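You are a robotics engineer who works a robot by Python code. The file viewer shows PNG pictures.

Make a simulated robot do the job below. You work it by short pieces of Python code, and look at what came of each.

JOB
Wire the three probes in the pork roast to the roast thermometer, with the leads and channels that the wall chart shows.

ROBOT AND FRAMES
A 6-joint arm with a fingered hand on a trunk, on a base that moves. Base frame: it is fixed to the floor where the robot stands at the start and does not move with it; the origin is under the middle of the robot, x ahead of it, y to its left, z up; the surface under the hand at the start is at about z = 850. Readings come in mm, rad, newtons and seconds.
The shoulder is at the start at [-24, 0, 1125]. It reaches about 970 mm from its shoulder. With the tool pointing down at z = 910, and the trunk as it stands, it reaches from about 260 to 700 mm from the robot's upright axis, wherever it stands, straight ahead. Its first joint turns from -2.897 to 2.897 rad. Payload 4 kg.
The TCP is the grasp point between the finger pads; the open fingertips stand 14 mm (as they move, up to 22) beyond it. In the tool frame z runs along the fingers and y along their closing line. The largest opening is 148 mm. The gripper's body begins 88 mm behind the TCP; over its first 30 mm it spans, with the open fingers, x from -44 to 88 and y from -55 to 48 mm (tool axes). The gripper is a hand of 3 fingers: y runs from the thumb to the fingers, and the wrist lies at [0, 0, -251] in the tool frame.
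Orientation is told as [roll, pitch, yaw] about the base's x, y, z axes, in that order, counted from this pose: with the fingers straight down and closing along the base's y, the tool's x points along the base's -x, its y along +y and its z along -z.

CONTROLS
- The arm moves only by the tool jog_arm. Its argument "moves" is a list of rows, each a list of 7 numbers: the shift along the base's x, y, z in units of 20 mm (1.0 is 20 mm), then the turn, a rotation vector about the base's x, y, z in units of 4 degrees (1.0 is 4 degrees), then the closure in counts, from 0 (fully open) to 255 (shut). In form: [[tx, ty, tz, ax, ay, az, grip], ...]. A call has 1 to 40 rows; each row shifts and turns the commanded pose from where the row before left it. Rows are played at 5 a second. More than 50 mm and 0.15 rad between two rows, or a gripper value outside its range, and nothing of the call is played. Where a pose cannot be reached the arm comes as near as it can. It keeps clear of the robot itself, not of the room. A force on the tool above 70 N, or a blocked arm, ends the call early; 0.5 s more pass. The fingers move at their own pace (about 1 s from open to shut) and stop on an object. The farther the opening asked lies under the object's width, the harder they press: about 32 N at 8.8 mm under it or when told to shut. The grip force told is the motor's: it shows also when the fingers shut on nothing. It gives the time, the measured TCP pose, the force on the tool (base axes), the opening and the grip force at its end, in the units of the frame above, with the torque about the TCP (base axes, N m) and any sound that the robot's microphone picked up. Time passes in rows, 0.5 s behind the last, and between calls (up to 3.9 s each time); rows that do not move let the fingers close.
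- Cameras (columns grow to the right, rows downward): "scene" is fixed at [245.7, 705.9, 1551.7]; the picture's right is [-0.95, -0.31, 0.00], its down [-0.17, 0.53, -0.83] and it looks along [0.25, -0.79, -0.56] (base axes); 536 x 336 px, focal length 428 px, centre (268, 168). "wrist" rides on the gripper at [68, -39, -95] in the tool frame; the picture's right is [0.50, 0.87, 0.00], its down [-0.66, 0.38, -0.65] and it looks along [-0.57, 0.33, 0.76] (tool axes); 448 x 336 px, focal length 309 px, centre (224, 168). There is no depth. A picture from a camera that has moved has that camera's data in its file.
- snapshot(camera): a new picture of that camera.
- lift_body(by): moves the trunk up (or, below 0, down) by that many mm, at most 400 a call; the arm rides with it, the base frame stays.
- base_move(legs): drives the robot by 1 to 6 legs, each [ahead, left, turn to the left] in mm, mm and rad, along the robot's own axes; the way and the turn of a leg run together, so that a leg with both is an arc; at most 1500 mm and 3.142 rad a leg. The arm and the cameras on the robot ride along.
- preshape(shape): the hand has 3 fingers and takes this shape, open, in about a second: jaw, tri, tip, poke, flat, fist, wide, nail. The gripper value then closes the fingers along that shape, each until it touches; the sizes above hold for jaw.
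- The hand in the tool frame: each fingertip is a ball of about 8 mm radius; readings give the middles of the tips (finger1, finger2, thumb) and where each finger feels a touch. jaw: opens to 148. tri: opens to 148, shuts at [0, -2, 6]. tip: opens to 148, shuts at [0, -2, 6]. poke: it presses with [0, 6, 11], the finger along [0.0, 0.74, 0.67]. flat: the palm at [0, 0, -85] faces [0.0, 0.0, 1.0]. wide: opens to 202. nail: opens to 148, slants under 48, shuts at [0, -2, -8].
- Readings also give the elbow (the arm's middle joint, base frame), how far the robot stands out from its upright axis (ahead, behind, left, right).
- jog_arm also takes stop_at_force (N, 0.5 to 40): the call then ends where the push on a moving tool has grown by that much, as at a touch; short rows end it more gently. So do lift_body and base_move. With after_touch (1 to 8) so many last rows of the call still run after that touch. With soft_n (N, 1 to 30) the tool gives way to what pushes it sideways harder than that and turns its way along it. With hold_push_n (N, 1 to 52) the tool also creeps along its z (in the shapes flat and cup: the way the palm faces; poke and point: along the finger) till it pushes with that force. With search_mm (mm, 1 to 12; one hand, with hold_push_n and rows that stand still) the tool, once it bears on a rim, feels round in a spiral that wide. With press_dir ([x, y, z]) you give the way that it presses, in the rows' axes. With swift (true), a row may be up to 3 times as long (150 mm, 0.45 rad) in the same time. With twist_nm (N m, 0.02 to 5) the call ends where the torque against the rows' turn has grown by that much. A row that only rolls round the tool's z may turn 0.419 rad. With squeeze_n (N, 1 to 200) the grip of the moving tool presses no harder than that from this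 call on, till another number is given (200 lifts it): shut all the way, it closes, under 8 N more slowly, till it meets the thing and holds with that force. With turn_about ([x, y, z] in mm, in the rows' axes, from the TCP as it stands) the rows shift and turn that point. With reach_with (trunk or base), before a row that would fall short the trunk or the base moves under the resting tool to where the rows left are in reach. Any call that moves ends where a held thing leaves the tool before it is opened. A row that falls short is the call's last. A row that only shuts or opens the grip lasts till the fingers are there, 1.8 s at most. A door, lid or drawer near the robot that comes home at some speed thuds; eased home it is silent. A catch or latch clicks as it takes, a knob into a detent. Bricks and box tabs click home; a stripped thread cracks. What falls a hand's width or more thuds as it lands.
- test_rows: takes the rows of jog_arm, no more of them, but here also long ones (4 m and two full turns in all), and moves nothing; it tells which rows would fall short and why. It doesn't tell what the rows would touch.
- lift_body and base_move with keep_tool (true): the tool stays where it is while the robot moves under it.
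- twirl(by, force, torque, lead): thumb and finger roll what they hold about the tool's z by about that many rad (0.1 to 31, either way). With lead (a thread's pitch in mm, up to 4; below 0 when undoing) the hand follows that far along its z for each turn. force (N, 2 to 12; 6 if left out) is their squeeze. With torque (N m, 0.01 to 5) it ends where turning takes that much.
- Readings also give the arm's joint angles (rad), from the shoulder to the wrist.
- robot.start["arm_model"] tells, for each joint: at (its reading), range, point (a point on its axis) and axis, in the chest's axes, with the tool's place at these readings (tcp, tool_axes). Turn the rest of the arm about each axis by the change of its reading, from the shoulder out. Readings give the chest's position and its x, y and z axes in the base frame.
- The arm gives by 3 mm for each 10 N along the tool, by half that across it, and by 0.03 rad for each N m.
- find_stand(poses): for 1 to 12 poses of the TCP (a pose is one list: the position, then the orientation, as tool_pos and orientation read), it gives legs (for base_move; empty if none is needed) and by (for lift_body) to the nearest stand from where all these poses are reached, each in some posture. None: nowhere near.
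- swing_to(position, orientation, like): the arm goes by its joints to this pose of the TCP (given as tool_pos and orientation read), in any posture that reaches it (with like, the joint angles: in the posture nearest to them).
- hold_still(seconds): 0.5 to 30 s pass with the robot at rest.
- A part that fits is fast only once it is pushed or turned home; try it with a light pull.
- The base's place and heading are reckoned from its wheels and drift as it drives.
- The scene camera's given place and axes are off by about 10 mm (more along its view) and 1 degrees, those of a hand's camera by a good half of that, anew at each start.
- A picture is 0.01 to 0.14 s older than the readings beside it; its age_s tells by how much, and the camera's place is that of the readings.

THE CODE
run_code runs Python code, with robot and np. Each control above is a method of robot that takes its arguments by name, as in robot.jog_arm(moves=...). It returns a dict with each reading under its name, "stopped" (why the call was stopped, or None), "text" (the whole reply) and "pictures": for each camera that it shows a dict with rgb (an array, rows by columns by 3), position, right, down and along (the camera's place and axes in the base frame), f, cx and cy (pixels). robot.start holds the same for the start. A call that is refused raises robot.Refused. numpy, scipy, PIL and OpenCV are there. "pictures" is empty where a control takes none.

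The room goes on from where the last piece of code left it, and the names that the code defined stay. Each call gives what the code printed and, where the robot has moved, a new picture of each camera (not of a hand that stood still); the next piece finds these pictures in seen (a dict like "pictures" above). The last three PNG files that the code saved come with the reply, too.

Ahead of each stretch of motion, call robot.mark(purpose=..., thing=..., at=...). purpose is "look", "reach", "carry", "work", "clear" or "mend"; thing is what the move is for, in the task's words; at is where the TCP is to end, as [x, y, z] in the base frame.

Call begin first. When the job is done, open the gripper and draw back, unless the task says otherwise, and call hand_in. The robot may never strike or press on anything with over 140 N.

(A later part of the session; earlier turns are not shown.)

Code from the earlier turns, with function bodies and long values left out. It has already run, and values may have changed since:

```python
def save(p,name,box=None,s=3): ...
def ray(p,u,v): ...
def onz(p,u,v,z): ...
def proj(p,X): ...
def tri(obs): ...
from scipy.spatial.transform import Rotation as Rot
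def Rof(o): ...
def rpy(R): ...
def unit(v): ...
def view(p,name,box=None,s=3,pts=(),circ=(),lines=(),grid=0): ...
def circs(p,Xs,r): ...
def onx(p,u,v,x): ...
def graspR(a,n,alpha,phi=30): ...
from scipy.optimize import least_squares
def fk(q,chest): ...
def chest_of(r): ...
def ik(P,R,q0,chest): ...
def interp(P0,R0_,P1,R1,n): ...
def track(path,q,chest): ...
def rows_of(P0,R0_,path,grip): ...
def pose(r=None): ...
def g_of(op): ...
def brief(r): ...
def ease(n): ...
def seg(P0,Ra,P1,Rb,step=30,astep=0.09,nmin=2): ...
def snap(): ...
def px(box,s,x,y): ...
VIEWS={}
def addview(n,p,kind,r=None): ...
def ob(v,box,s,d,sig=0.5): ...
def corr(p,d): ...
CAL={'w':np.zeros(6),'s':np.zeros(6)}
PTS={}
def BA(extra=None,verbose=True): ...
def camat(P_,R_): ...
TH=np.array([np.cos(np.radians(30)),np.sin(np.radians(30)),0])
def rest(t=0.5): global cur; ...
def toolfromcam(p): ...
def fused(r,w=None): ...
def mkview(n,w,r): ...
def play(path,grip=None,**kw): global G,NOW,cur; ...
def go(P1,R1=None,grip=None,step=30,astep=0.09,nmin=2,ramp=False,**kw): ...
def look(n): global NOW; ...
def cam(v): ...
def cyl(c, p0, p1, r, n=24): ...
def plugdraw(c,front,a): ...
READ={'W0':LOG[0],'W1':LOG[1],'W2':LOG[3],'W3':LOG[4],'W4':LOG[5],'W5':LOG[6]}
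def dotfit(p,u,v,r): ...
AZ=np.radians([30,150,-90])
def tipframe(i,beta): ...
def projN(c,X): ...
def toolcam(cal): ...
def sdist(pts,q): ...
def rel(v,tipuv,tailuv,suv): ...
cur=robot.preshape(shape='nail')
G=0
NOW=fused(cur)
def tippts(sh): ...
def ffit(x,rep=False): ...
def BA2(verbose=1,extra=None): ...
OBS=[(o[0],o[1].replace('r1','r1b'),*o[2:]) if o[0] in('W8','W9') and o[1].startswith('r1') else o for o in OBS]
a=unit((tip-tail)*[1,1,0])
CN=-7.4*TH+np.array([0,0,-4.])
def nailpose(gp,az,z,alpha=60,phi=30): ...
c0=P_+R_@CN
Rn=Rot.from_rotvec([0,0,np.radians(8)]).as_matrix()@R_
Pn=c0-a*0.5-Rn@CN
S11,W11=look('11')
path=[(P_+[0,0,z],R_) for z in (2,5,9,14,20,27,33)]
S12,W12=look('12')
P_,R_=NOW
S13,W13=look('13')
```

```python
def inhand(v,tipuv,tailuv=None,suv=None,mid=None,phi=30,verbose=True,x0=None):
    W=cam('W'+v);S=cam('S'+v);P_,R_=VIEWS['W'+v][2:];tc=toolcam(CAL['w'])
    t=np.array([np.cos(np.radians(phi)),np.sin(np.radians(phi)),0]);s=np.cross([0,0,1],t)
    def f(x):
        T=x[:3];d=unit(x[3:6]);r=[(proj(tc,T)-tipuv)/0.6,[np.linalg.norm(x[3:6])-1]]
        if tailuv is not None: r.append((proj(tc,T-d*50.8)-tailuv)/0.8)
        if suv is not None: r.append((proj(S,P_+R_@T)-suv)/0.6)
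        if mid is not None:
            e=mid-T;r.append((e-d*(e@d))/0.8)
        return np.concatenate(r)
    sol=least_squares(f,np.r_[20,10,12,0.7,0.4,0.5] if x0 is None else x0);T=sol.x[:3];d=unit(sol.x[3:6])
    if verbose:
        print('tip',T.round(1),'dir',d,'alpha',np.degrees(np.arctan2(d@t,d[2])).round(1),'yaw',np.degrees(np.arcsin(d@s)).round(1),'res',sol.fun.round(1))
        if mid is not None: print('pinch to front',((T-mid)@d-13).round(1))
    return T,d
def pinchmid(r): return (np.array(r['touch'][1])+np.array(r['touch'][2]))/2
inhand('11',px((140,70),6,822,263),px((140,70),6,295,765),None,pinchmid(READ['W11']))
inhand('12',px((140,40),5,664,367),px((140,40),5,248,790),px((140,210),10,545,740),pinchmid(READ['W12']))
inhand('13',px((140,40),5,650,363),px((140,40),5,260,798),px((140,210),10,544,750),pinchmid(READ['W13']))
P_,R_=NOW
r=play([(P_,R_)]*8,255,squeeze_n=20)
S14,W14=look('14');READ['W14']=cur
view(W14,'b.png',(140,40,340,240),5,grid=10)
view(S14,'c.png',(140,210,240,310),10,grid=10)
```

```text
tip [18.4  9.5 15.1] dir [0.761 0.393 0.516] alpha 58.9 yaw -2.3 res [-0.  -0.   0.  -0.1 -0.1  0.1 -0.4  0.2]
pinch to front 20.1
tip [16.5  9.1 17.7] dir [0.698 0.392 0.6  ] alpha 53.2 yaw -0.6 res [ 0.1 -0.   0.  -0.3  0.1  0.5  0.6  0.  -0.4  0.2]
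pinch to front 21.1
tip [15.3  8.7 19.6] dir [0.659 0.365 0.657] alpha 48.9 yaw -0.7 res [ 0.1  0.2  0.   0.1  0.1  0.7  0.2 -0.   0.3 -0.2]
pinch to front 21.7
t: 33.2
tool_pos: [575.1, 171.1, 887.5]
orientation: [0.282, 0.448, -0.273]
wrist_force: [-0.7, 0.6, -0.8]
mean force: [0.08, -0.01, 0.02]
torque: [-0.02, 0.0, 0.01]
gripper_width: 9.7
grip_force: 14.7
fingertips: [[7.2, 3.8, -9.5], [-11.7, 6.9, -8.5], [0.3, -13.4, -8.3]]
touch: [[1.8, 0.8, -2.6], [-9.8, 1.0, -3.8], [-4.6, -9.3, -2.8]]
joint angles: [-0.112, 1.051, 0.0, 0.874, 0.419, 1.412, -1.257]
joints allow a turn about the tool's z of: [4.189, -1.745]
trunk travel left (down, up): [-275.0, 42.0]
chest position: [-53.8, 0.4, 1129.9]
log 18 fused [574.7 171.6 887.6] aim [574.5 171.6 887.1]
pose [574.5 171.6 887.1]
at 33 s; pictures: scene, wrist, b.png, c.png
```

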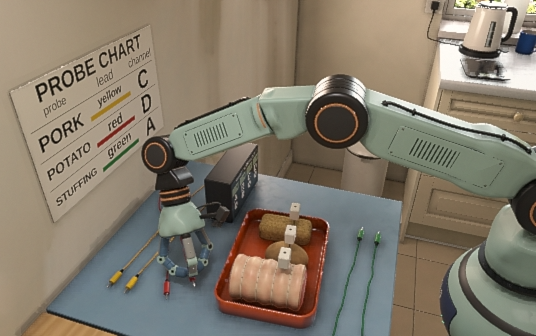

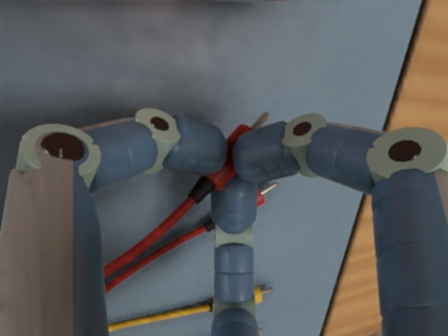

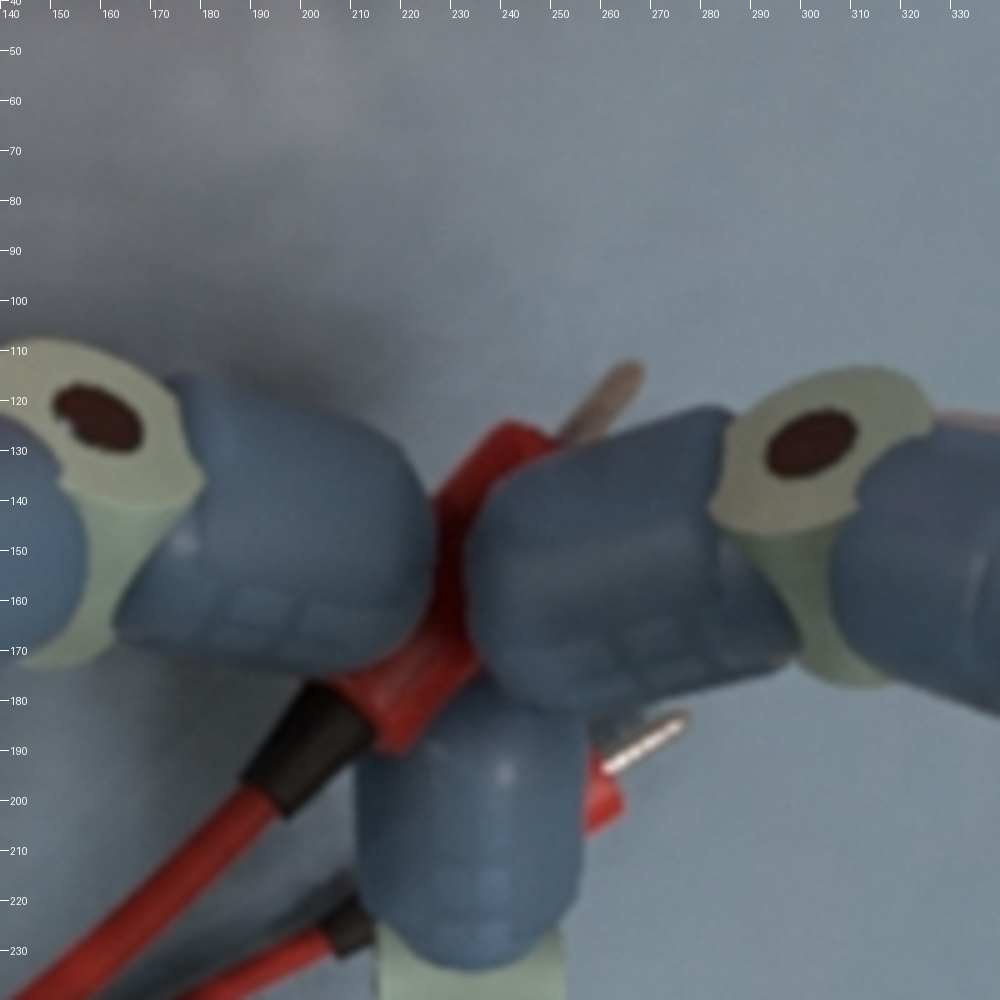

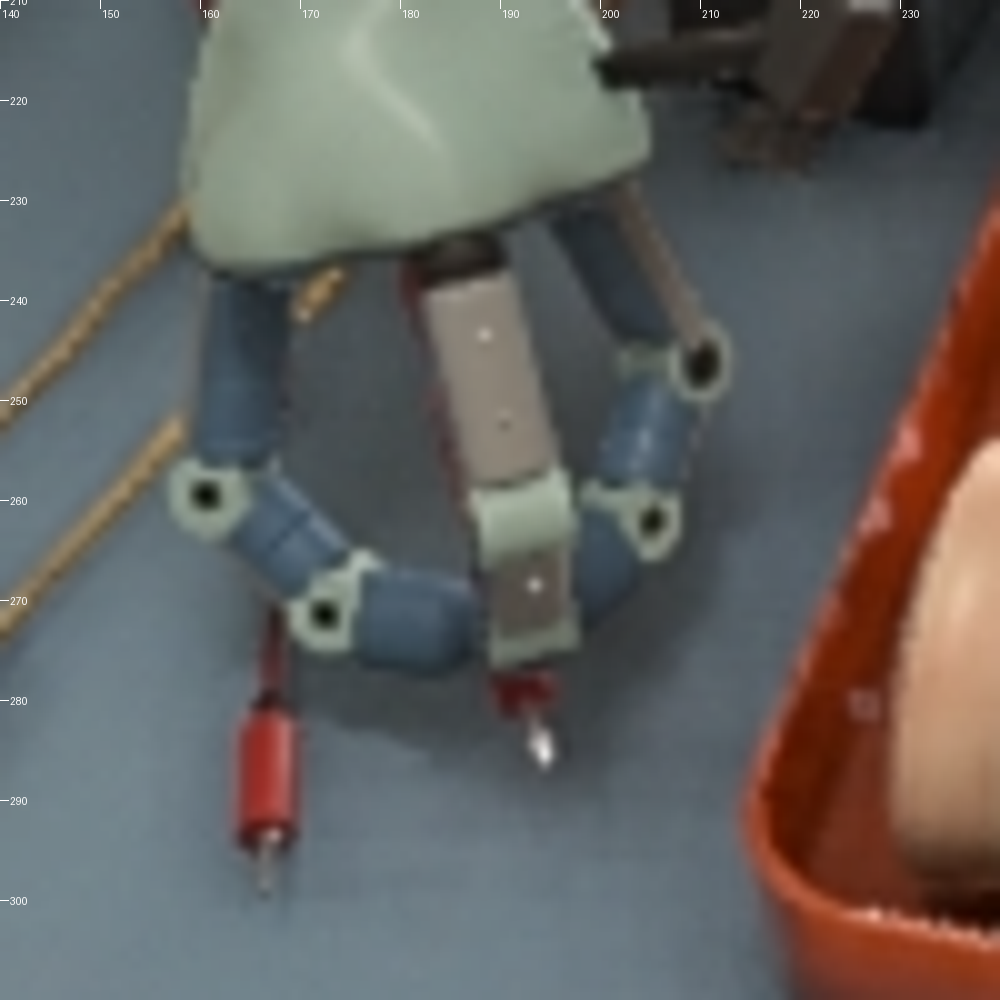

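```python
T,d=inhand('14',px((140,40),5,633,370),px((140,40),5,263,800),px((140,210),10,543,762),pinchmid(READ['W14']))
S=cam('S1')
PROBE={'pork':PTS['pork'],'potato':onz(S,290.5,229.3,983),'stuffing':onz(S,295.3,206.4,983)};print(PROBE)
print('food',onz(S,240,254,935),onz(S,303,265,935),onz(S,265,215,905),onz(S,309,221,905),onz(S,285,241,905))
def box(lo,hi): return (np.array(lo,float),np.array(hi,float))
OBST={'thermo':box([570,-230,849],[638,-37,964]),'tray':box([316,-82,849],[536,216,888]),'pork':box([345,105,849],[495,200,942]),'stuff':box([370,-55,849],[505,15,912]),'potato':box([355,20,849],[470,100,915]),'wall':box([822,-900,0],[900,900,2000]),'table':box([180,-900,0],[900,900,849.5])}
for k,p in PROBE.items(): OBST['p_'+k]=box(p-[12,17,60],p+[12,17,0])
def handsph(op=11,shape='nail'):
    rho=op/2+8;L=[]
    for i,an in enumerate(AZ):
        e=np.array([np.cos(an),np.sin(an),0]);Z=np.array([0,0,1.])
        if shape=='nail': ch=[(rho,-8.5,9.5),(rho+20.3,-14.5,11),(38+0.85*rho,-42,12),(31,-88,13)]
        else: ch=[(rho,6,10),(rho+14,-9,11),(36+0.62*rho,-39,12),(31,-88,13)]
        for j in range(3):
            for w in (0,0.5): 
                c=np.array(ch[j])*(1-w)+np.array(ch[j+1])*w;L.append((f'f{i}k{j+w}',e*c[0]+Z*c[1],c[2]))
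        L.append((f'f{i}base',e*31+Z*-98,18))
    L+=[('palm',np.array([0,0,-110.]),38),('ring',np.array([0,0,-155.]),32),('flange',np.array([0,0,-192.]),42),('wrist',np.array([0,0,-251.]),60),('cam',np.array([72,-42,-102.]),22),('camcable',np.array([60,-35,-128.]),12)]
    return L
def clear(path,q=None,chest=None,op=11,shape='nail',lim=15,skip=()):
    q=np.array(cur['joint angles']) if q is None else q;chest=chest or chest_of(cur);worst={};HS=handsph(op,shape);qs=[]
    for k,(P_,R_) in enumerate(path):
        q,e=ik(P_,R_,q,chest);qs.append((q,e));pts=fk(q,chest)[2]
        L=[(n,P_+R_@c,r) for n,c,r in HS]+[('fore',pts[3]+(pts[5]-pts[3])*w,48) for w in (0,.25,.5,.75)]
        for on,(lo,hi) in OBST.items():
            if on in skip: continue
            for n,c,r in L:
                dd=np.linalg.norm(np.maximum(np.maximum(lo-c,c-hi),0))-r
                if dd<worst.get(on,(1e9,))[0]: worst[on]=(round(float(dd),1),n,k)
    print('clearance',{k:v for k,v in worst.items() if v[0]<lim})
    Q=np.array([a for a,_ in qs]);print('ik err',round(max(e for _,e in qs),1),'max dq',np.abs(np.diff(Q,axis=0)).max(0).round(2) if len(Q)>1 else '','q end',Q[-1].round(2),'min|q6|',np.abs(Q[:,5]).min().round(2),'q5',Q[:,4].min().round(2),Q[:,4].max().round(2))
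    return Q
from scipy.interpolate import CubicSpline,PchipInterpolator
from scipy.spatial.transform import RotationSpline
def spline(wps,step=30,astep=0.09,start=None):
    wps=[start or NOW]+list(wps);Ps=np.array([w[0] for w in wps],float);Rs=Rot.from_matrix([w[1] for w in wps])
    c=np.maximum(np.linalg.norm(np.diff(Ps,axis=0),axis=1)/step,(Rs[1:]*Rs[:-1].inv()).magnitude()/astep);t=np.r_[0,np.cumsum(c)]
    n=int(np.ceil(t[-1]*1.25));u=ease(n)*t[-1]
    qq=Rs.as_quat()
    for i in range(1,len(qq)):
        if qq[i]@qq[i-1]<0: qq[i]*=-1
    fp=PchipInterpolator(t,Ps);fr=CubicSpline(t,qq,bc_type='natural')
    return [(fp(x),Rot.from_quat(fr(x)).as_matrix()) for x in u]
def hd(az,el=0): az,el=np.radians([az,el]);return np.array([np.cos(az)*np.cos(el),np.sin(az)*np.cos(el),np.sin(el)])
def aimR(d,axis,n,t=TH):
    # tool rotation that puts the held plug's axis d (tool) along axis (base), its top side toward n
    u=unit(t-d*(t@d));axis=unit(axis);n=np.array(n,float);n=unit(n-axis*(n@axis))
    return np.column_stack([axis,n,np.cross(axis,n)])@np.column_stack([d,u,np.cross(d,u)]).T
SOCK={k:np.array([571,y,882.5]) for k,y in zip('ABCD',(-65,-111,-157,-203))}
Rd=aimR(d,[1,0,0],[0,0,1])
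Pd=SOCK['D']+[-45,0,14]-Rd@T
wps=[(np.array([560,120,935.]),graspR(hd(112),(0,0,1),58)),(np.array([515,10,950.]),graspR(hd(72),(0,0,1),56)),(np.array([495,-110,935.]),graspR(hd(30),(0,0,1),51)),(Pd,Rd)]
path=spline(wps);print(len(path),Pd)
Q=clear(path,lim=40)
print(robot.test_rows(moves=rows_of(*NOW,path,255))['text'])
```

```text
tip [13.2  8.6 21.4] dir [0.594 0.367 0.716] alpha 44.2 yaw 1.2 res [-0.1  0.1 -0.   0.1 -0.2  0.1 -0.5  0.1 -0.1 -0. ]
pinch to front 21.5
{'pork': array([387.717, 146.513, 982.941]), 'potato': array([394.194,  82.568, 983.   ]), 'stuffing': array([403.653,  10.295, 983.   ])}
food [482.279 132.864 935.   ] [356.295 121.364 935.   ] [483.708 -30.908 905.   ] [381.487 -43.283 905.   ] [415.494  37.689 905.   ]
32 [ 499.687 -202.787  900.211]
clearance {'thermo': (11.0, 'f1k2', 13), 'tray': (18.6, 'f2k1', 0), 'pork': (36.8, 'f2k1', 6), 'stuff': (22.0, 'f2k1', 19), 'potato': (31.3, 'f2k1', 12), 'table': (37.1, 'f1k1', 31), 'p_stuffing': (32.5, 'f2k2', 15)}
ik err 0.0 max dq [0.03 0.04 0.   0.07 0.1  0.05 0.06] q end [ 0.54  0.56  0.    2.16  2.27  0.62 -1.68] min|q6| 0.58 q5 0.43 2.27
every row is in reach
fingertips at the last pose, as now bent (base frame): [[498.0, -203.0, 914.0], [489.0, -215.0, 901.0], [489.0, -191.0, 902.0]]
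at 33 s; pictures: scene, wrist
```

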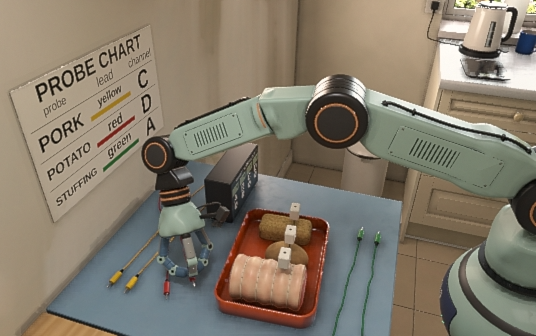

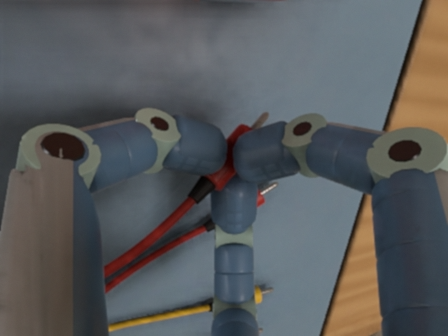

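```python
robot.mark(purpose='carry',thing='red lead, first plug, to channel D',at=list(SOCK['D']-Rd@T))
wps=[(np.array([555,120,940.]),graspR(hd(112),(0,0,1),58)),(np.array([505,15,958.]),graspR(hd(72),(0,0,1),56)),(np.array([488,-75,948.]),graspR(hd(40),(0,0,1),52))]
path=spline(wps);Q=clear(path,lim=40)
r=play(path,255)
S15,W15=look('15');READ['W15']=cur
view(W15,'b.png',None,3,grid=20,pts=[proj(W15,SOCK[k]) for k in SOCK])
view(S15,'c.png',(90,120,350,320),5,grid=10)
```

```text
clearance {'thermo': (22.7, 'f1k2', 12), 'tray': (18.2, 'f2k1', 0), 'pork': (32.2, 'f2k1', 6), 'stuff': (27.9, 'f2k1', 22), 'potato': (35.1, 'f2k1', 12), 'table': (38.6, 'f2k1', 0), 'p_stuffing': (21.4, 'f2k2', 14)}
ik err 0.0 max dq [0.03 0.05 0.   0.08 0.06 0.05 0.02] q end [ 0.42  0.42  0.    2.08  1.34  0.66 -1.23] min|q6| 0.66 q5 0.43 1.34
t: 38.3
tool_pos: [487.7, -75.7, 949.4]
orientation: [0.371, 0.561, -1.813]
wrist_force: [-0.1, 0.1, 0.0]
torque: [0.03, -0.01, -0.02]
gripper_width: 9.7
grip_force: 14.4
fingertips: [[7.8, 3.5, -10.4], [-11.7, 6.9, -8.5], [-0.1, -12.5, -9.0]]
touch: [[3.1, 3.0, -2.7], [-10.3, 1.2, -3.9], [-3.5, -7.4, -4.1]]
joint angles: [0.422, 0.419, 0.0, 2.079, 1.33, 0.658, -1.218]
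joints allow a turn about the tool's z of: [4.189, -1.745]
trunk travel left (down, up): [-275.0, 42.0]
chest position: [-53.9, 0.4, 1129.9]
log 19 fused [487.5 -75.1 949.2] aim [488. -75. 948.]
pose [487.2 -75.9 948.9]
at 38 s; pictures: scene, wrist, b.png, c.png
```

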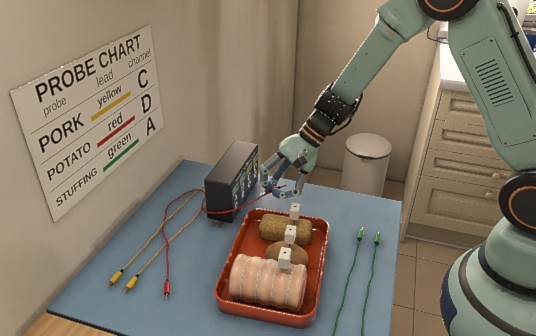

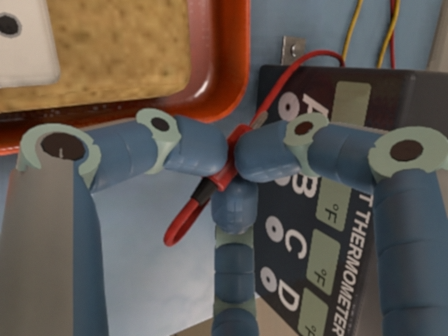

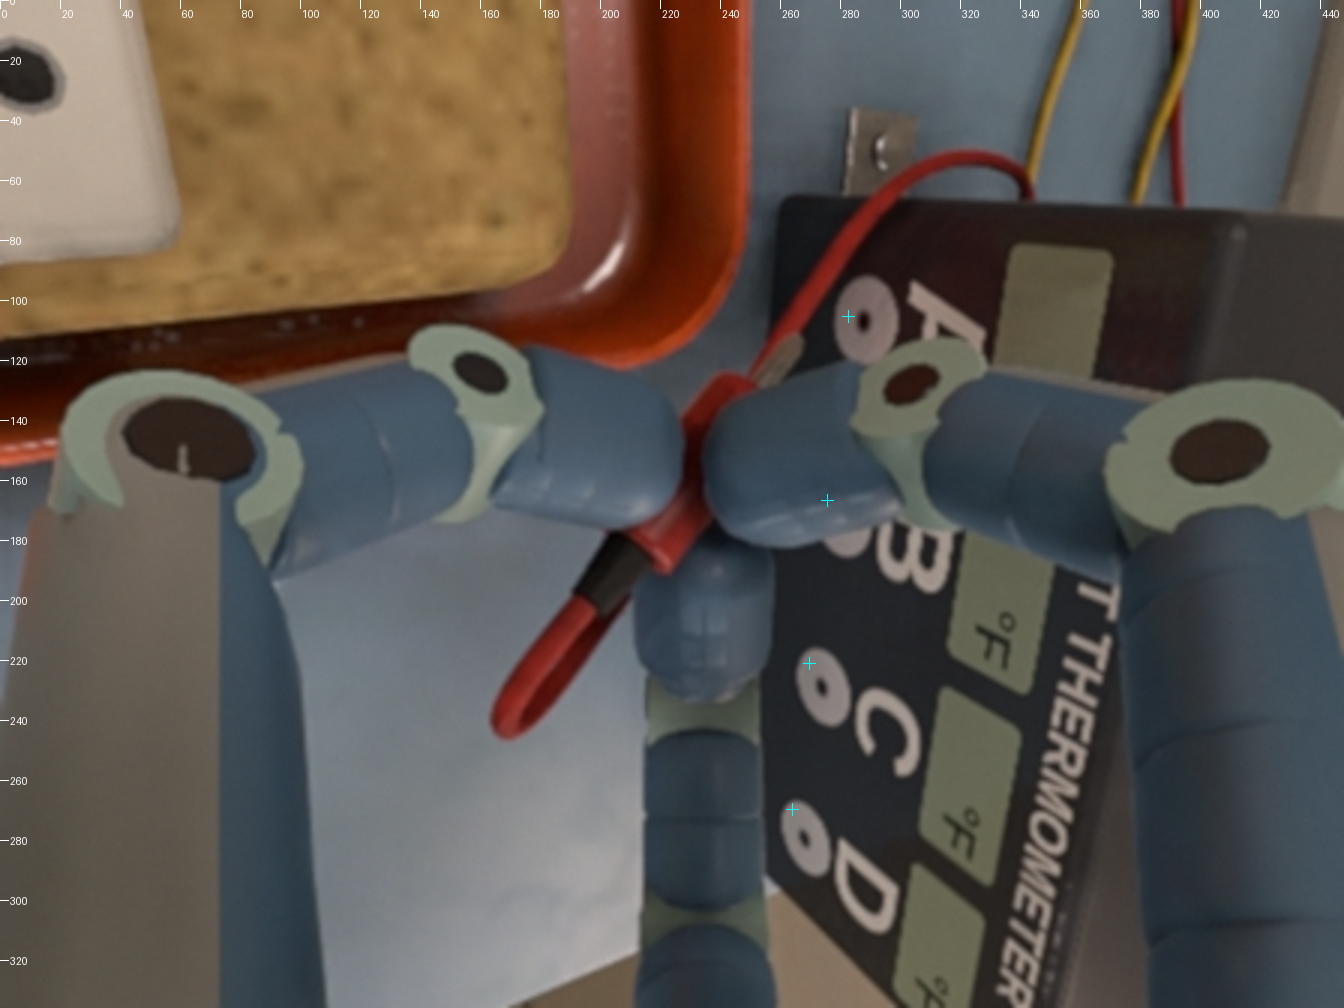

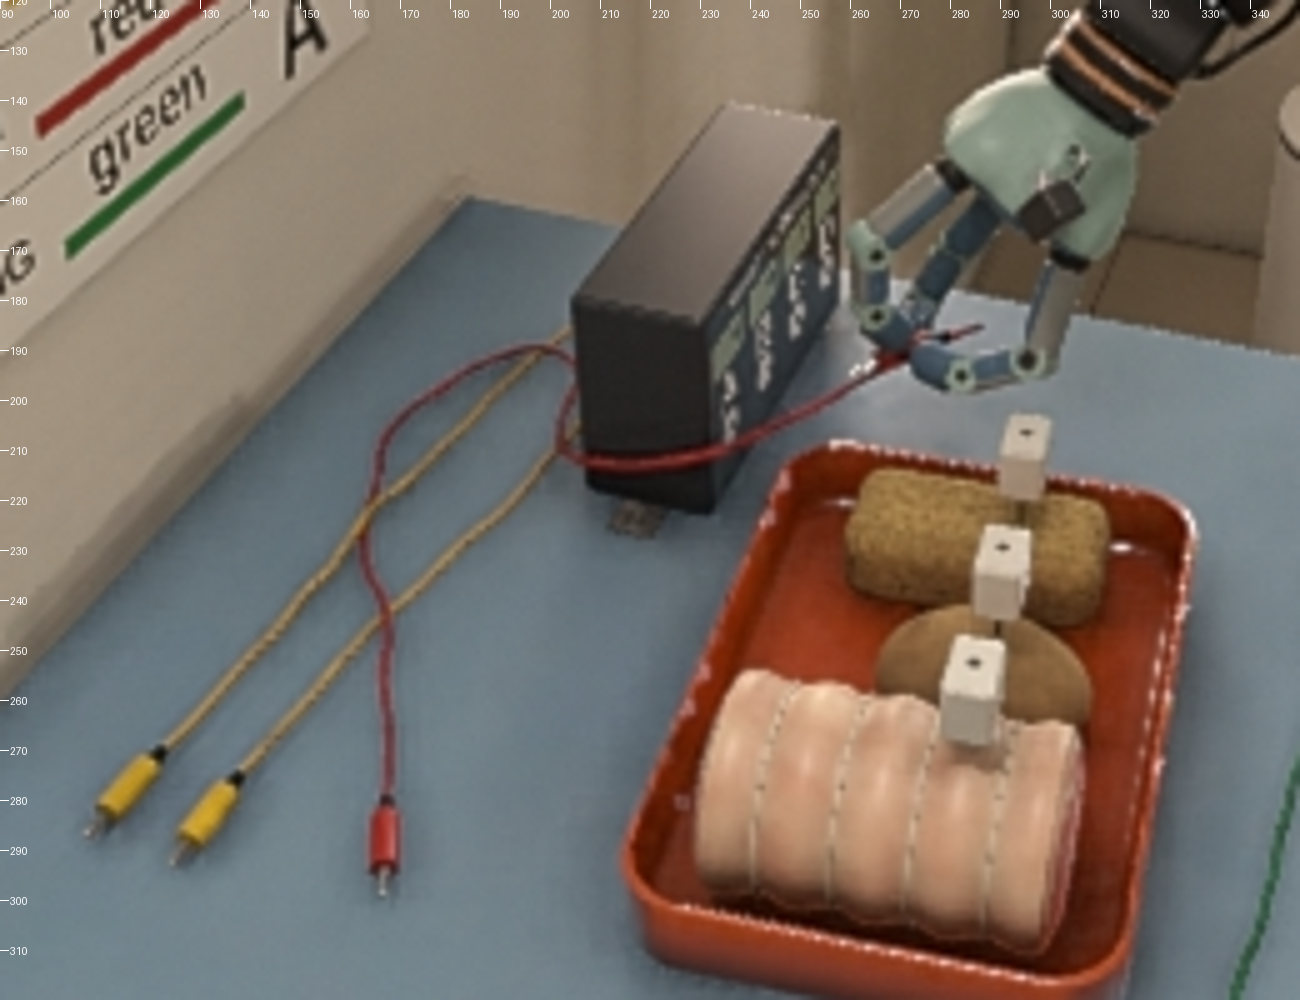

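```python
def darkspot(p,u,v,r):
    g=p['rgb'].astype(float).mean(2);yy,xx=np.mgrid[:g.shape[0],:g.shape[1]]
    for _ in range(3):
        m=((xx+.5-u)**2+(yy+.5-v)**2<r*r);hi=np.percentile(g[m],75);lo=g[m].min();w=np.clip(hi-g-0.25*(hi-lo),0,None)*m
        u,v=(w*(xx+.5)).sum()/w.sum(),(w*(yy+.5)).sum()/w.sum()
    return u,v
for k,(x,y) in dict(A=(864,321),C=(822,686),D=(805,838)).items():
    uv=darkspot(W15,x/3,y/3,5);print(k,uv,onx(W15,*uv,571));OBS.append(('W15','s'+k,*uv,0.3))
OBS.append(('W15','stuffing',25/3,76/3,1.0))
for k,uv in dict(stuffing=(295.3,206.4),potato=(290.5,229.3),pork=(284.8,252.4)).items():
    u=darkspot(cam('S1'),*uv,2.5);print(k,u);OBS.append(('S1',k,*u,0.3))
print(tri([(W15,25/3,76/3),(cam('S1'),295.3,206.4)]))
T,d=inhand('15',(264.5,114),px((0,0),3,590,605),px((90,120),5,851,372),pinchmid(cur))
Rd=aimR(d,[1,0,0],[0,0,1])
SOCK['D']=np.array([573,-209,883.])
Pd=SOCK['D']+[-35,0,8]-Rd@T
path=spline([(np.array([495,-150,925.]),graspR(hd(17),(0,0,1),46)),(Pd,Rd)]);Q=clear(path,lim=40)
r=play(path,255)
S16,W16=look('16');READ['W16']=cur
view(W16,'b.png',(160,30,360,230),5,grid=10,pts=[proj(W16,SOCK[k]) for k in SOCK])
view(S16,'c.png',(220,130,320,210),12,grid=10)
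```

```text
A (np.float64(287.91286990122825), np.float64(107.16088362281411)) [571.    -65.461 887.956]
C (np.float64(273.90731028577545), np.float64(229.0828427699882)) [ 571.    -161.082  888.374]
D (np.float64(268.15287500000005), np.float64(279.54375)) [ 571.    -208.768  888.632]
stuffing (np.float64(295.27973052138253), np.float64(206.5))
potato (np.float64(290.5743494423792), np.float64(229.4739776951673))
pork (np.float64(284.80293517501184), np.float64(252.64063726259616))
(array([414.655, -34.207, 946.23 ]), [array([-4.4,  0.5]), array([-0.4, -0. ])])
tip [12.2  8.2 22.5] dir [0.551 0.334 0.765] alpha 40.1 yaw 0.8 res [-0.2 -0.1  0.   0.   0.1 -1.1 -1.1 -0.   0.3 -0.1]
pinch to front 21.6
clearance {'thermo': (37.0, 'f0k1', 9), 'stuff': (29.8, 'f2k1', 0), 'table': (29.9, 'f1k1', 9)}
ik err 0.0 max dq [0.02 0.03 0.   0.02 0.14 0.02 0.08] q end [ 0.55  0.62  0.    2.15  2.37  0.71 -1.77] min|q6| 0.62 q5 1.39 2.37
t: 40.7
tool_pos: [513.4, -206.4, 892.2]
orientation: [0.524, 0.726, -2.401]
wrist_force: [0.4, 0.1, 0.4]
torque: [-0.01, -0.06, 0.0]
gripper_width: 9.7
grip_force: 14.5
fingertips: [[7.8, 3.5, -10.4], [-11.7, 5.8, -8.9], [-0.1, -12.5, -9.0]]
touch: [[2.3, 2.3, -3.4], [-10.2, 0.8, -3.7], [-3.4, -7.8, -4.2]]
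joint angles: [0.541, 0.618, 0.0, 2.145, 2.37, 0.7, -1.777]
joints allow a turn about the tool's z of: [4.712, -1.222]
trunk travel left (down, up): [-275.0, 42.0]
chest position: [-53.8, 0.4, 1129.9]
log 20 fused [ 513.3 -206.5  892.8] aim [ 511.3 -208.4  894.3]
pose [ 513.  -207.3  892.3]
at 41 s; pictures: scene, wrist, b.png, c.png
```

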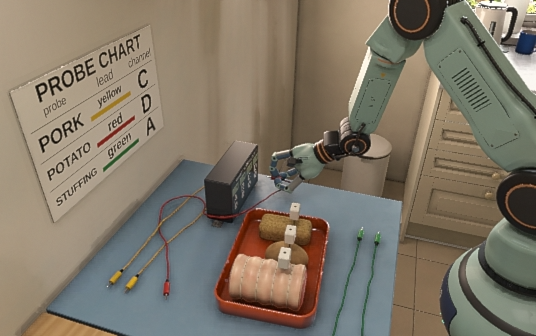

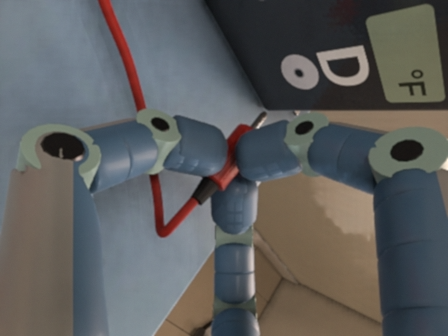

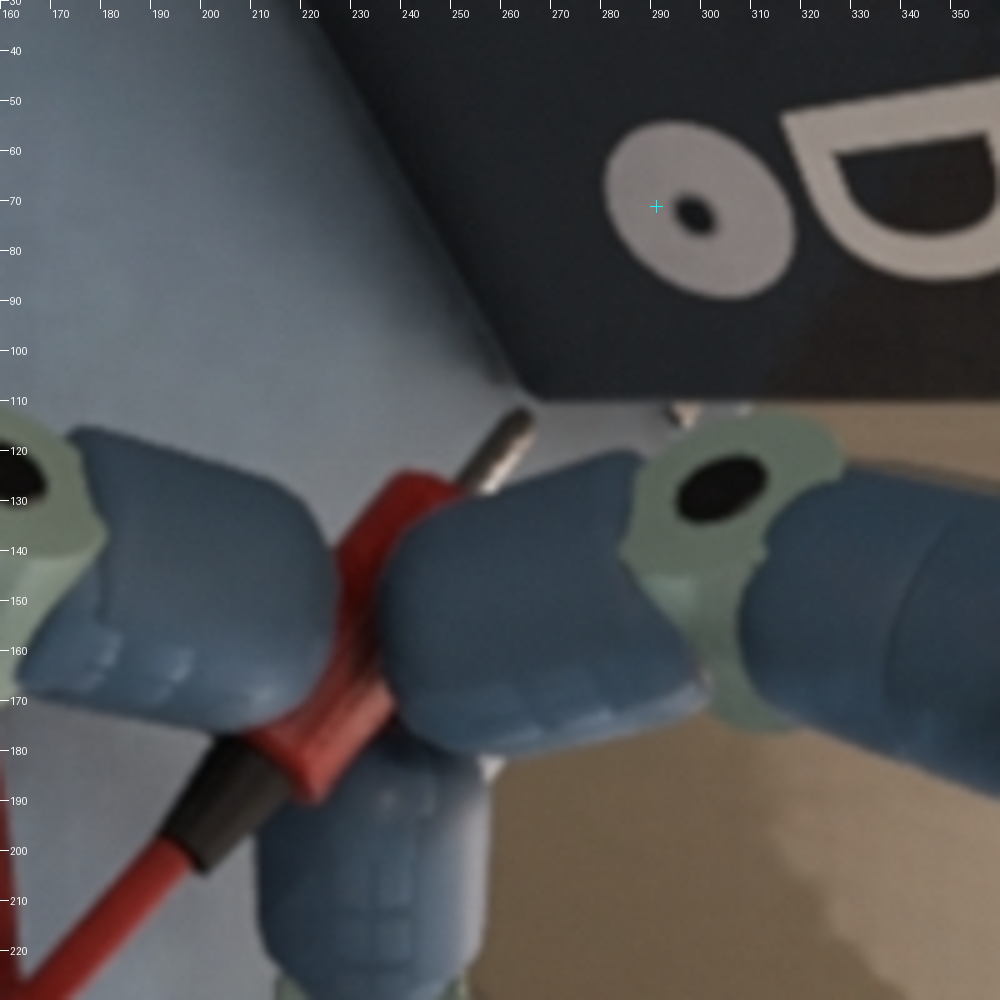

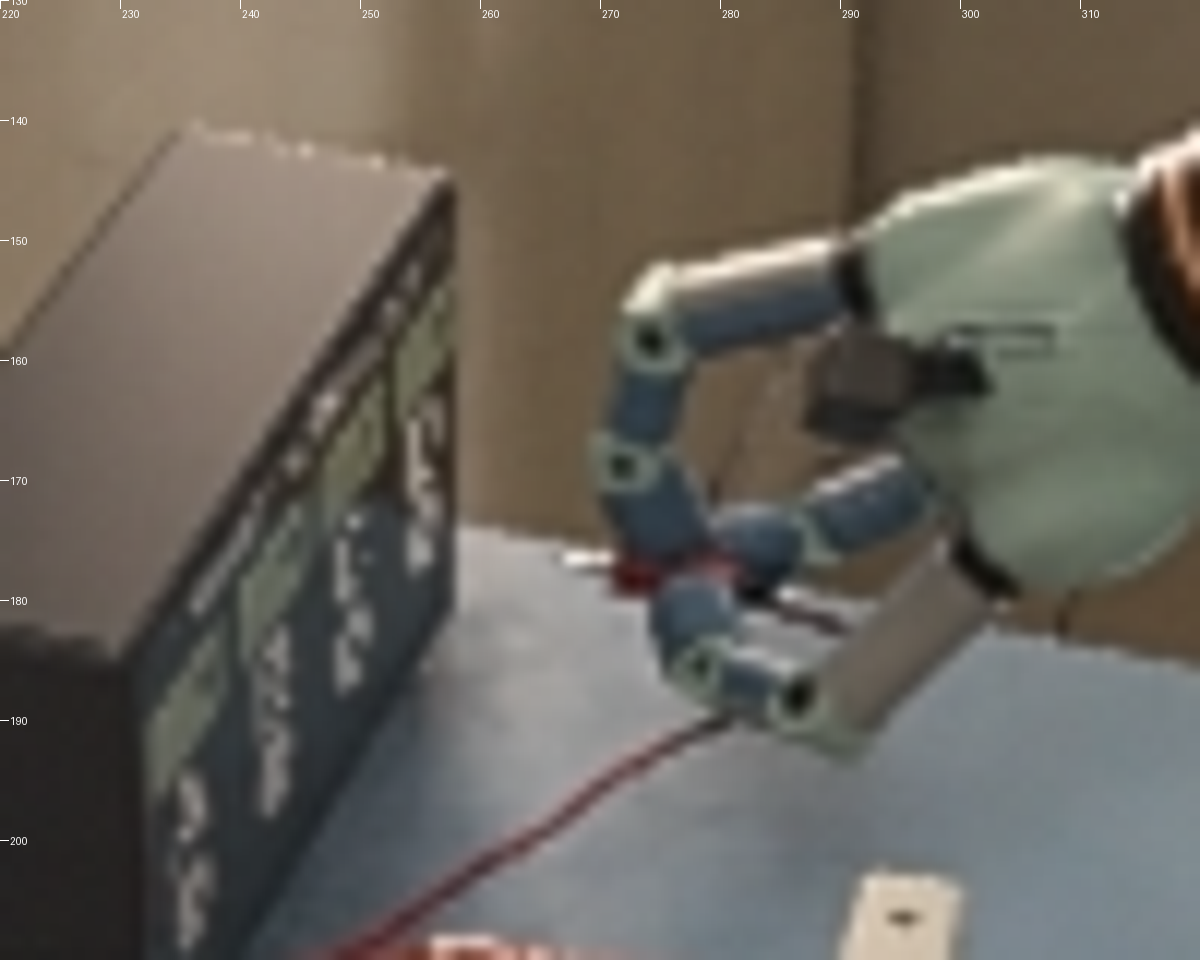

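```python
uv=darkspot(W16,299,73,8);print(uv);OBS.append(('W16','sD',*uv,0.4))
for k,uv in dict(A=(236.0,205.2),C=(249.3,184.4),D=(255,174)).items(): OBS.append(('S1','s'+k,*uv,0.7))
OBS=[o for o in OBS if o[1]!='potato']
def ex(X): return np.array([(X['sA'][2]-X['sD'][2])/0.3,(X['sC'][2]-X['sD'][2])/0.3,(X['sC'][0]-(X['sA'][0]+2*X['sD'][0])/3)/0.3,(X['sC'][1]-(X['sA'][1]+2*X['sD'][1])/3)/0.3])
BA2(verbose=('s','p'),extra=ex)
T,d=inhand('16',px((160,30),5,524,415),px((160,30),5,183,853),px((220,130),12,562,557),pinchmid(cur))
T2,d2=inhand('16',px((160,30),5,524,415),px((160,30),5,183,853),None,pinchmid(cur))
P_,R_=NOW;print('tip',P_+R_@T,'dir',R_@d)
W16=cam('W16');S16=cam('S16')
view(W16,'b.png',(160,30,360,230),5,grid=10,pts=[proj(W16,PTS['sD'])],lines=plugdraw(W16,P_+R_@(T-d*13.1),R_@d))
view(S16,'c.png',(240,155,300,195),20,grid=10,pts=[proj(S16,PTS[k]) for k in ('sC','sD')],lines=plugdraw(S16,P_+R_@(T-d*13.1),R_@d))
```

```text
(np.float64(299.01548798542314), np.float64(73.1860266484455))
cost 9.9 w [-4.006  0.979 -3.196 -0.01  -0.007 -0.004] s [-0.033  0.487  5.062  0.01   0.003 -0.017]
pork [388.  146.3 983.2] [0.8 1.1 1.5]
sA [572.  -65.3 886.5] [2.  1.  1.8]
sC [ 572.9 -162.1  886.5] [2.  1.6 1.8]
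sD [ 573.4 -210.6  886.5] [2.1 2.  1.8]
stuffing [415.3 -34.4 947.9] [0.8 0.8 1.6]
tip [12.7  8.  22.6] dir [0.557 0.332 0.761] alpha 40.4 yaw 0.5 res [-0.1  0.1 -0.  -0.   0.1 -0.6 -0.4 -0.   0.1 -0. ]
pinch to front 21.9
tip [12.7  8.  22.7] dir [0.558 0.332 0.761] alpha 40.5 yaw 0.5 res [ 0.   0.  -0.   0.   0.  -0.   0.1 -0.1]
pinch to front 21.9
tip [ 539.904 -207.397  889.038] dir [1.    0.008 0.002]
at 41 s; pictures: b.png, c.png
```

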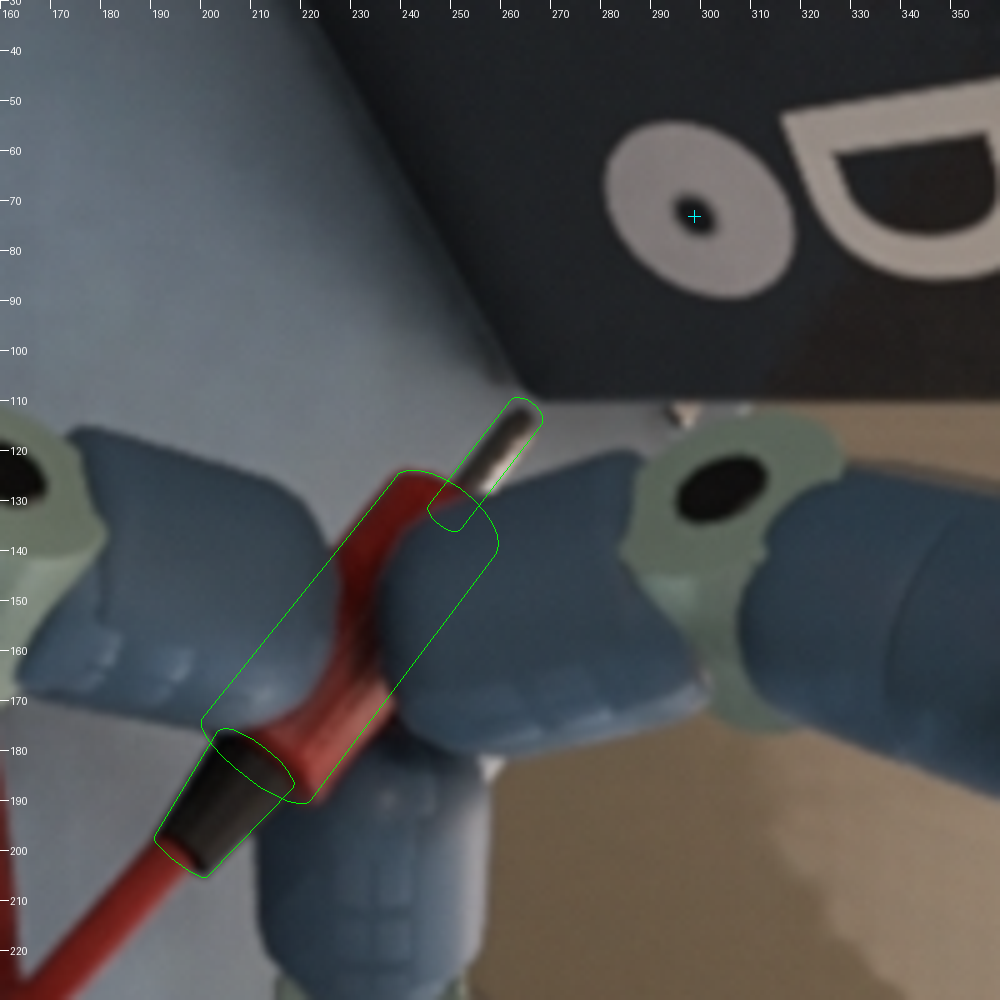

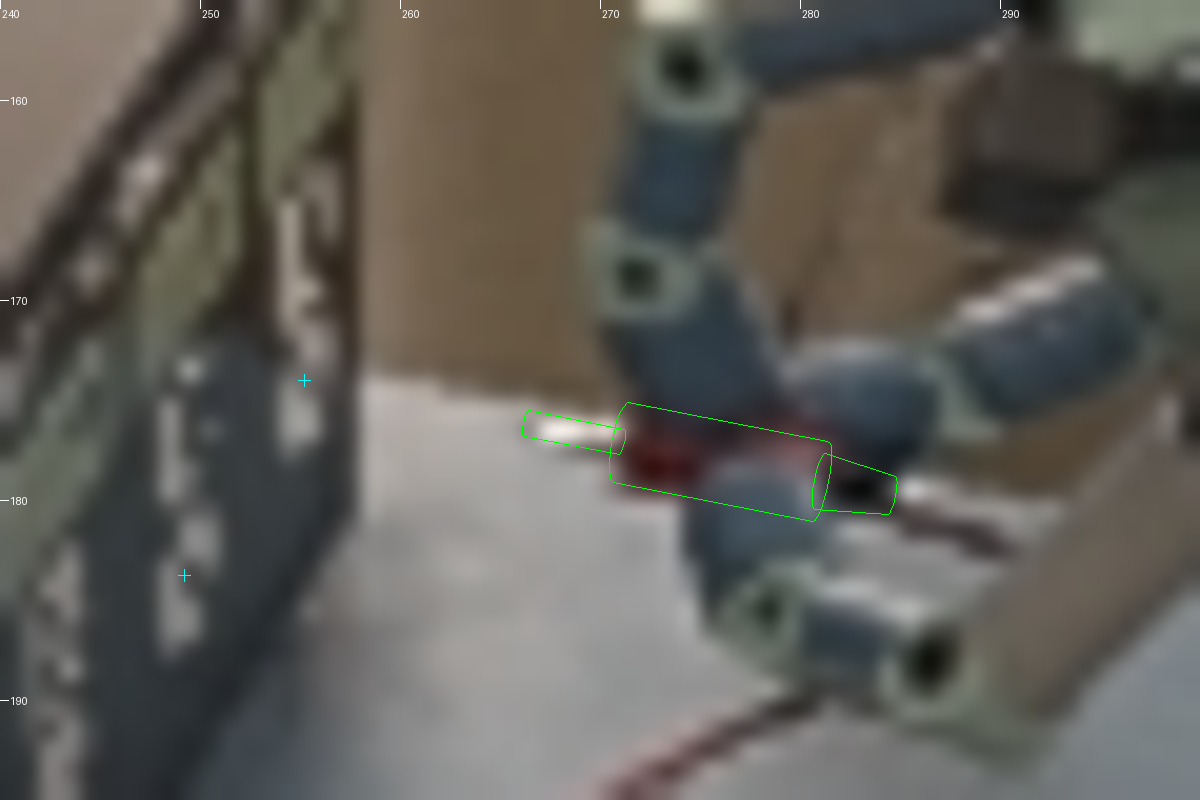

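```python
for x in (570,572,574): print(onx(cam('W16'),299.0,73.2,x),onx(cam('W15'),268.15,279.54,x))
print('edge',[onz(cam('W16'),*px((160,30),5,*q),849.5).round(1) for q in [(317,2),(420,190),(525,385)]],[onz(cam('W15'),q[0]/3,q[1]/3,849.5).round(1) for q in [(776,230),(771,330),(766,850)]])
hole=onx(cam('W16'),299.0,73.2,572)
P_,R_=NOW
Pn=hole+[-5,0,0]-R_@T
r=go(Pn,R_,255,step=10)
S17,W17=look('17');READ['W17']=cur
view(W17,'b.png',(220,70,320,160),10,grid=10,pts=[proj(W17,hole)])
view(S17,'c.png',(240,155,300,195),20,grid=10)
```

```text
[ 570.    -208.372  889.563] [ 570.    -206.866  890.141]
[ 572.    -209.667  887.83 ] [ 572.    -209.036  888.062]
[ 574.    -210.963  886.097] [ 574.    -211.207  885.983]
edge [array([ 575.5, -180.5,  849.5]), array([ 575.5, -204.5,  849.5]), array([ 575.4, -233.6,  849.5])] [array([572.7, -46.8, 849.5]), array([574.1, -72.6, 849.5]), array([ 592.1, -247.8,  849.5])]
t: 42.1
tool_pos: [539.4, -210.5, 893.2]
orientation: [0.528, 0.732, -2.398]
wrist_force: [0.2, -0.5, -0.2]
torque: [0.0, 0.01, -0.02]
gripper_width: 9.7
grip_force: 14.1
fingertips: [[7.8, 3.5, -10.4], [-11.7, 5.8, -8.9], [-0.1, -12.5, -9.0]]
touch: [[2.9, 2.1, -2.7], [-9.6, 0.5, -4.3], [-3.7, -7.4, -4.0]]
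joint angles: [0.518, 0.644, 0.0, 2.065, 2.353, 0.663, -1.726]
joints allow a turn about the tool's z of: [4.712, -1.222]
trunk travel left (down, up): [-275.0, 42.0]
chest position: [-53.8, 0.4, 1129.9]
log 21 fused [ 539.6 -210.   893.7] aim [ 540.1 -209.6  891.1]
pose [ 538.8 -210.8  893.5]
at 42 s; pictures: scene, wrist, b.png, c.png
```

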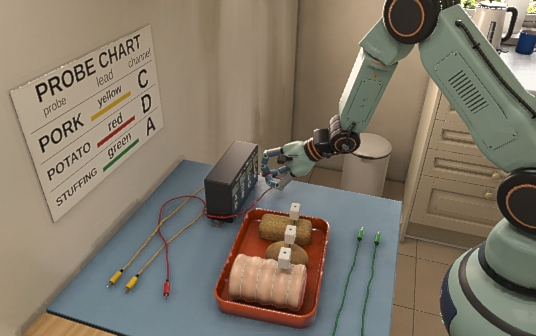

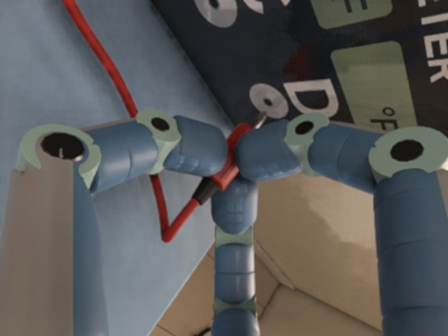

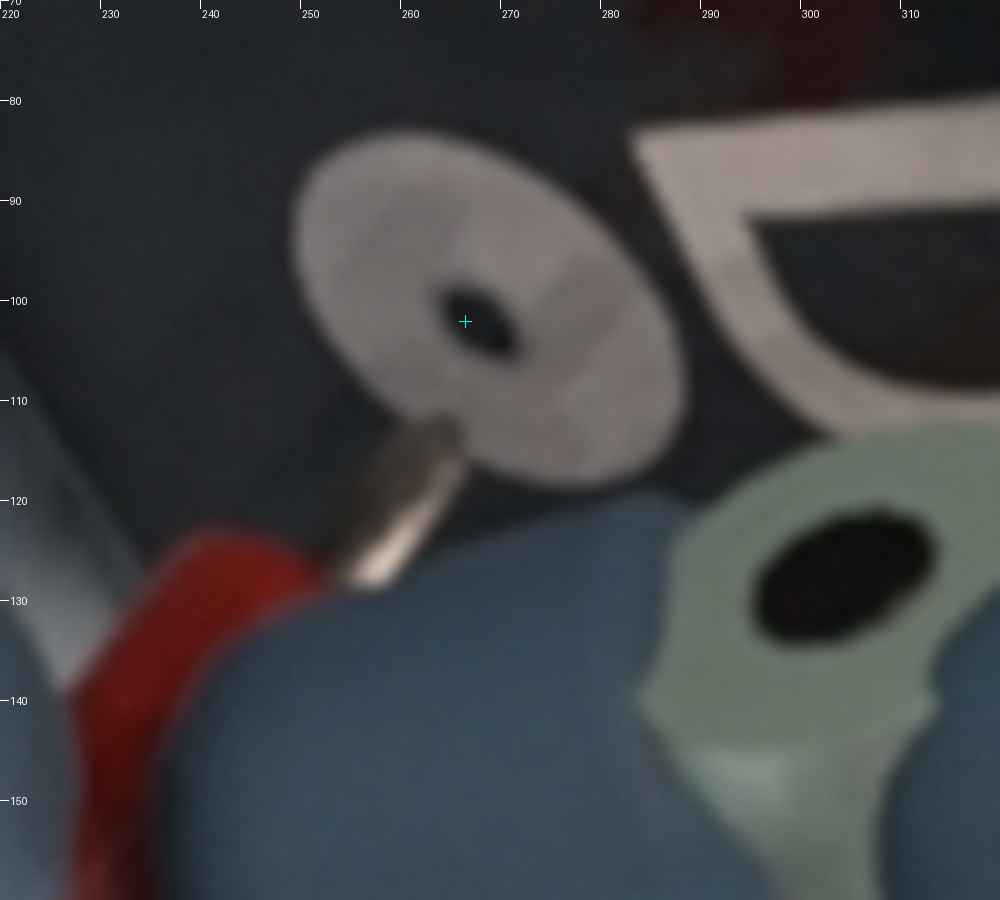

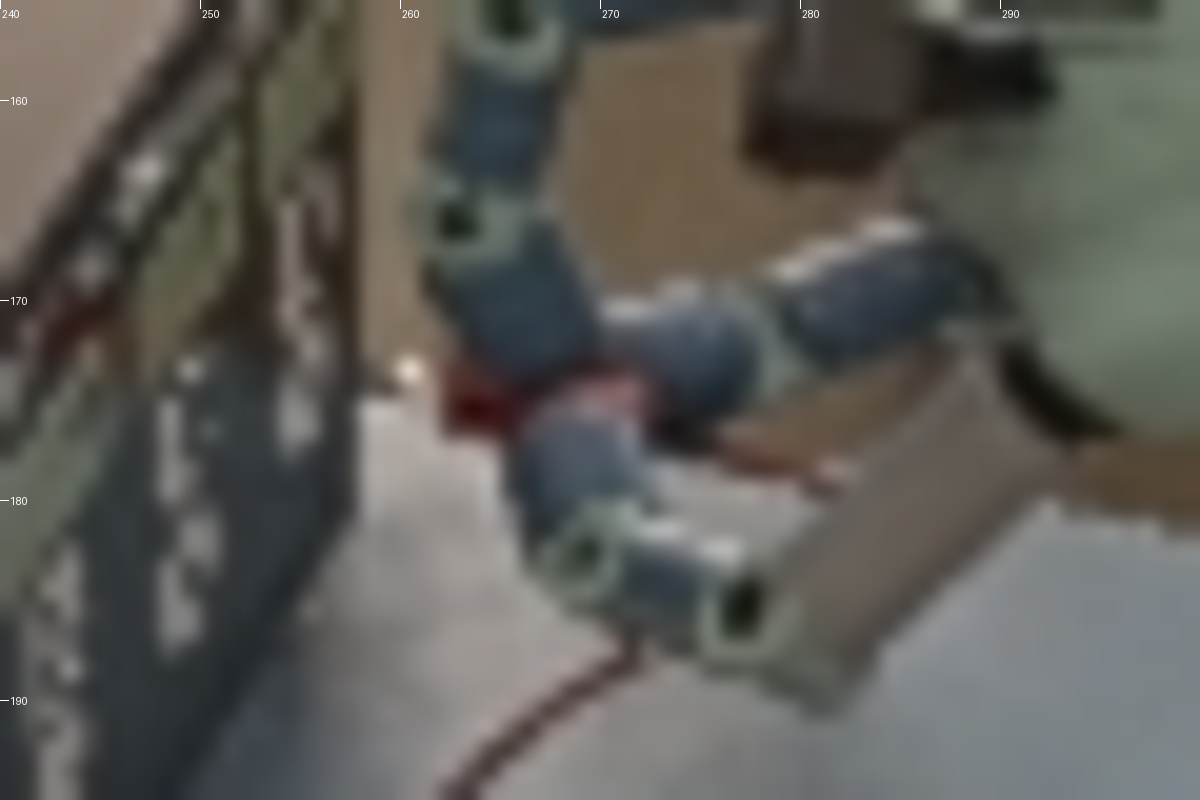

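```python
def offs(v,holeuv,T,n,planes):
    W=cam('W'+v);P_,R_=VIEWS['W'+v][2:];tip=P_+R_@T;o,dd=ray(W,*holeuv);n=np.array(n,float);out=[]
    for c in planes:
        h=o+dd*(c-o@n)/(dd@n);out.append(h);print('plane',c,'hole',h.round(1),'hole-tip',(h-tip).round(1))
    return out
uv=darkspot(W17,267.8,102,7);print(uv)
T,d=inhand('17',px((220,70),10,449,420),None,None,pinchmid(cur),x0=np.r_[T,d]) if False else (T,d)
print(proj(toolcam(CAL['w']),T))
hs=offs('17',uv,T,[1,0,0],[571,573,575])
P_,R_=NOW
dv=hs[1]-(P_+R_@T)
path=[(P_+dv*[0.25,0.6,0.6],R_),(P_+dv*[0.5,1,1],R_),(P_+dv*[0.72,1,1],R_)]
r=play(path,255,stop_at_force=2)
S18,W18=look('18');READ['W18']=cur
view(W18,'b.png',(220,70,320,160),10,grid=10,pts=[proj(toolcam(CAL['w']),T)])
view(S18,'c.png',(240,155,300,195),20,grid=10)
```

```text
(np.float64(268.0423852510554), np.float64(102.47039207760712))
[264.766 113.031]
plane 571 hole [ 571.  -209.1  889.8] hole-tip [ 5.2  1.7 -0.6]
plane 573 hole [ 573.  -210.7  887.5] hole-tip [ 7.2  0.1 -2.9]
plane 575 hole [ 575.  -212.3  885.3] hole-tip [ 9.2 -1.5 -5.1]
t: 43.0
tool_pos: [542.4, -210.6, 891.0]
orientation: [0.528, 0.732, -2.398]
wrist_force: [-0.5, 0.5, 0.1]
torque: [0.02, -0.02, -0.01]
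gripper_width: 9.7
grip_force: 13.9
fingertips: [[7.8, 3.5, -10.4], [-11.7, 5.8, -8.9], [-0.1, -12.5, -9.0]]
touch: [[2.9, 1.4, -3.7], [-10.1, 1.1, -4.0], [-4.0, -8.2, -3.7]]
joint angles: [0.513, 0.656, 0.0, 2.051, 2.356, 0.658, -1.724]
joints allow a turn about the tool's z of: [4.712, -1.222]
trunk travel left (down, up): [-275.0, 42.0]
chest position: [-53.8, 0.4, 1129.9]
log 22 fused [ 542.9 -210.   890.7] aim [ 544.  -210.6  890.6]
pose [ 542.9 -210.6  890.2]
at 43 s; pictures: scene, wrist, b.png, c.png
```

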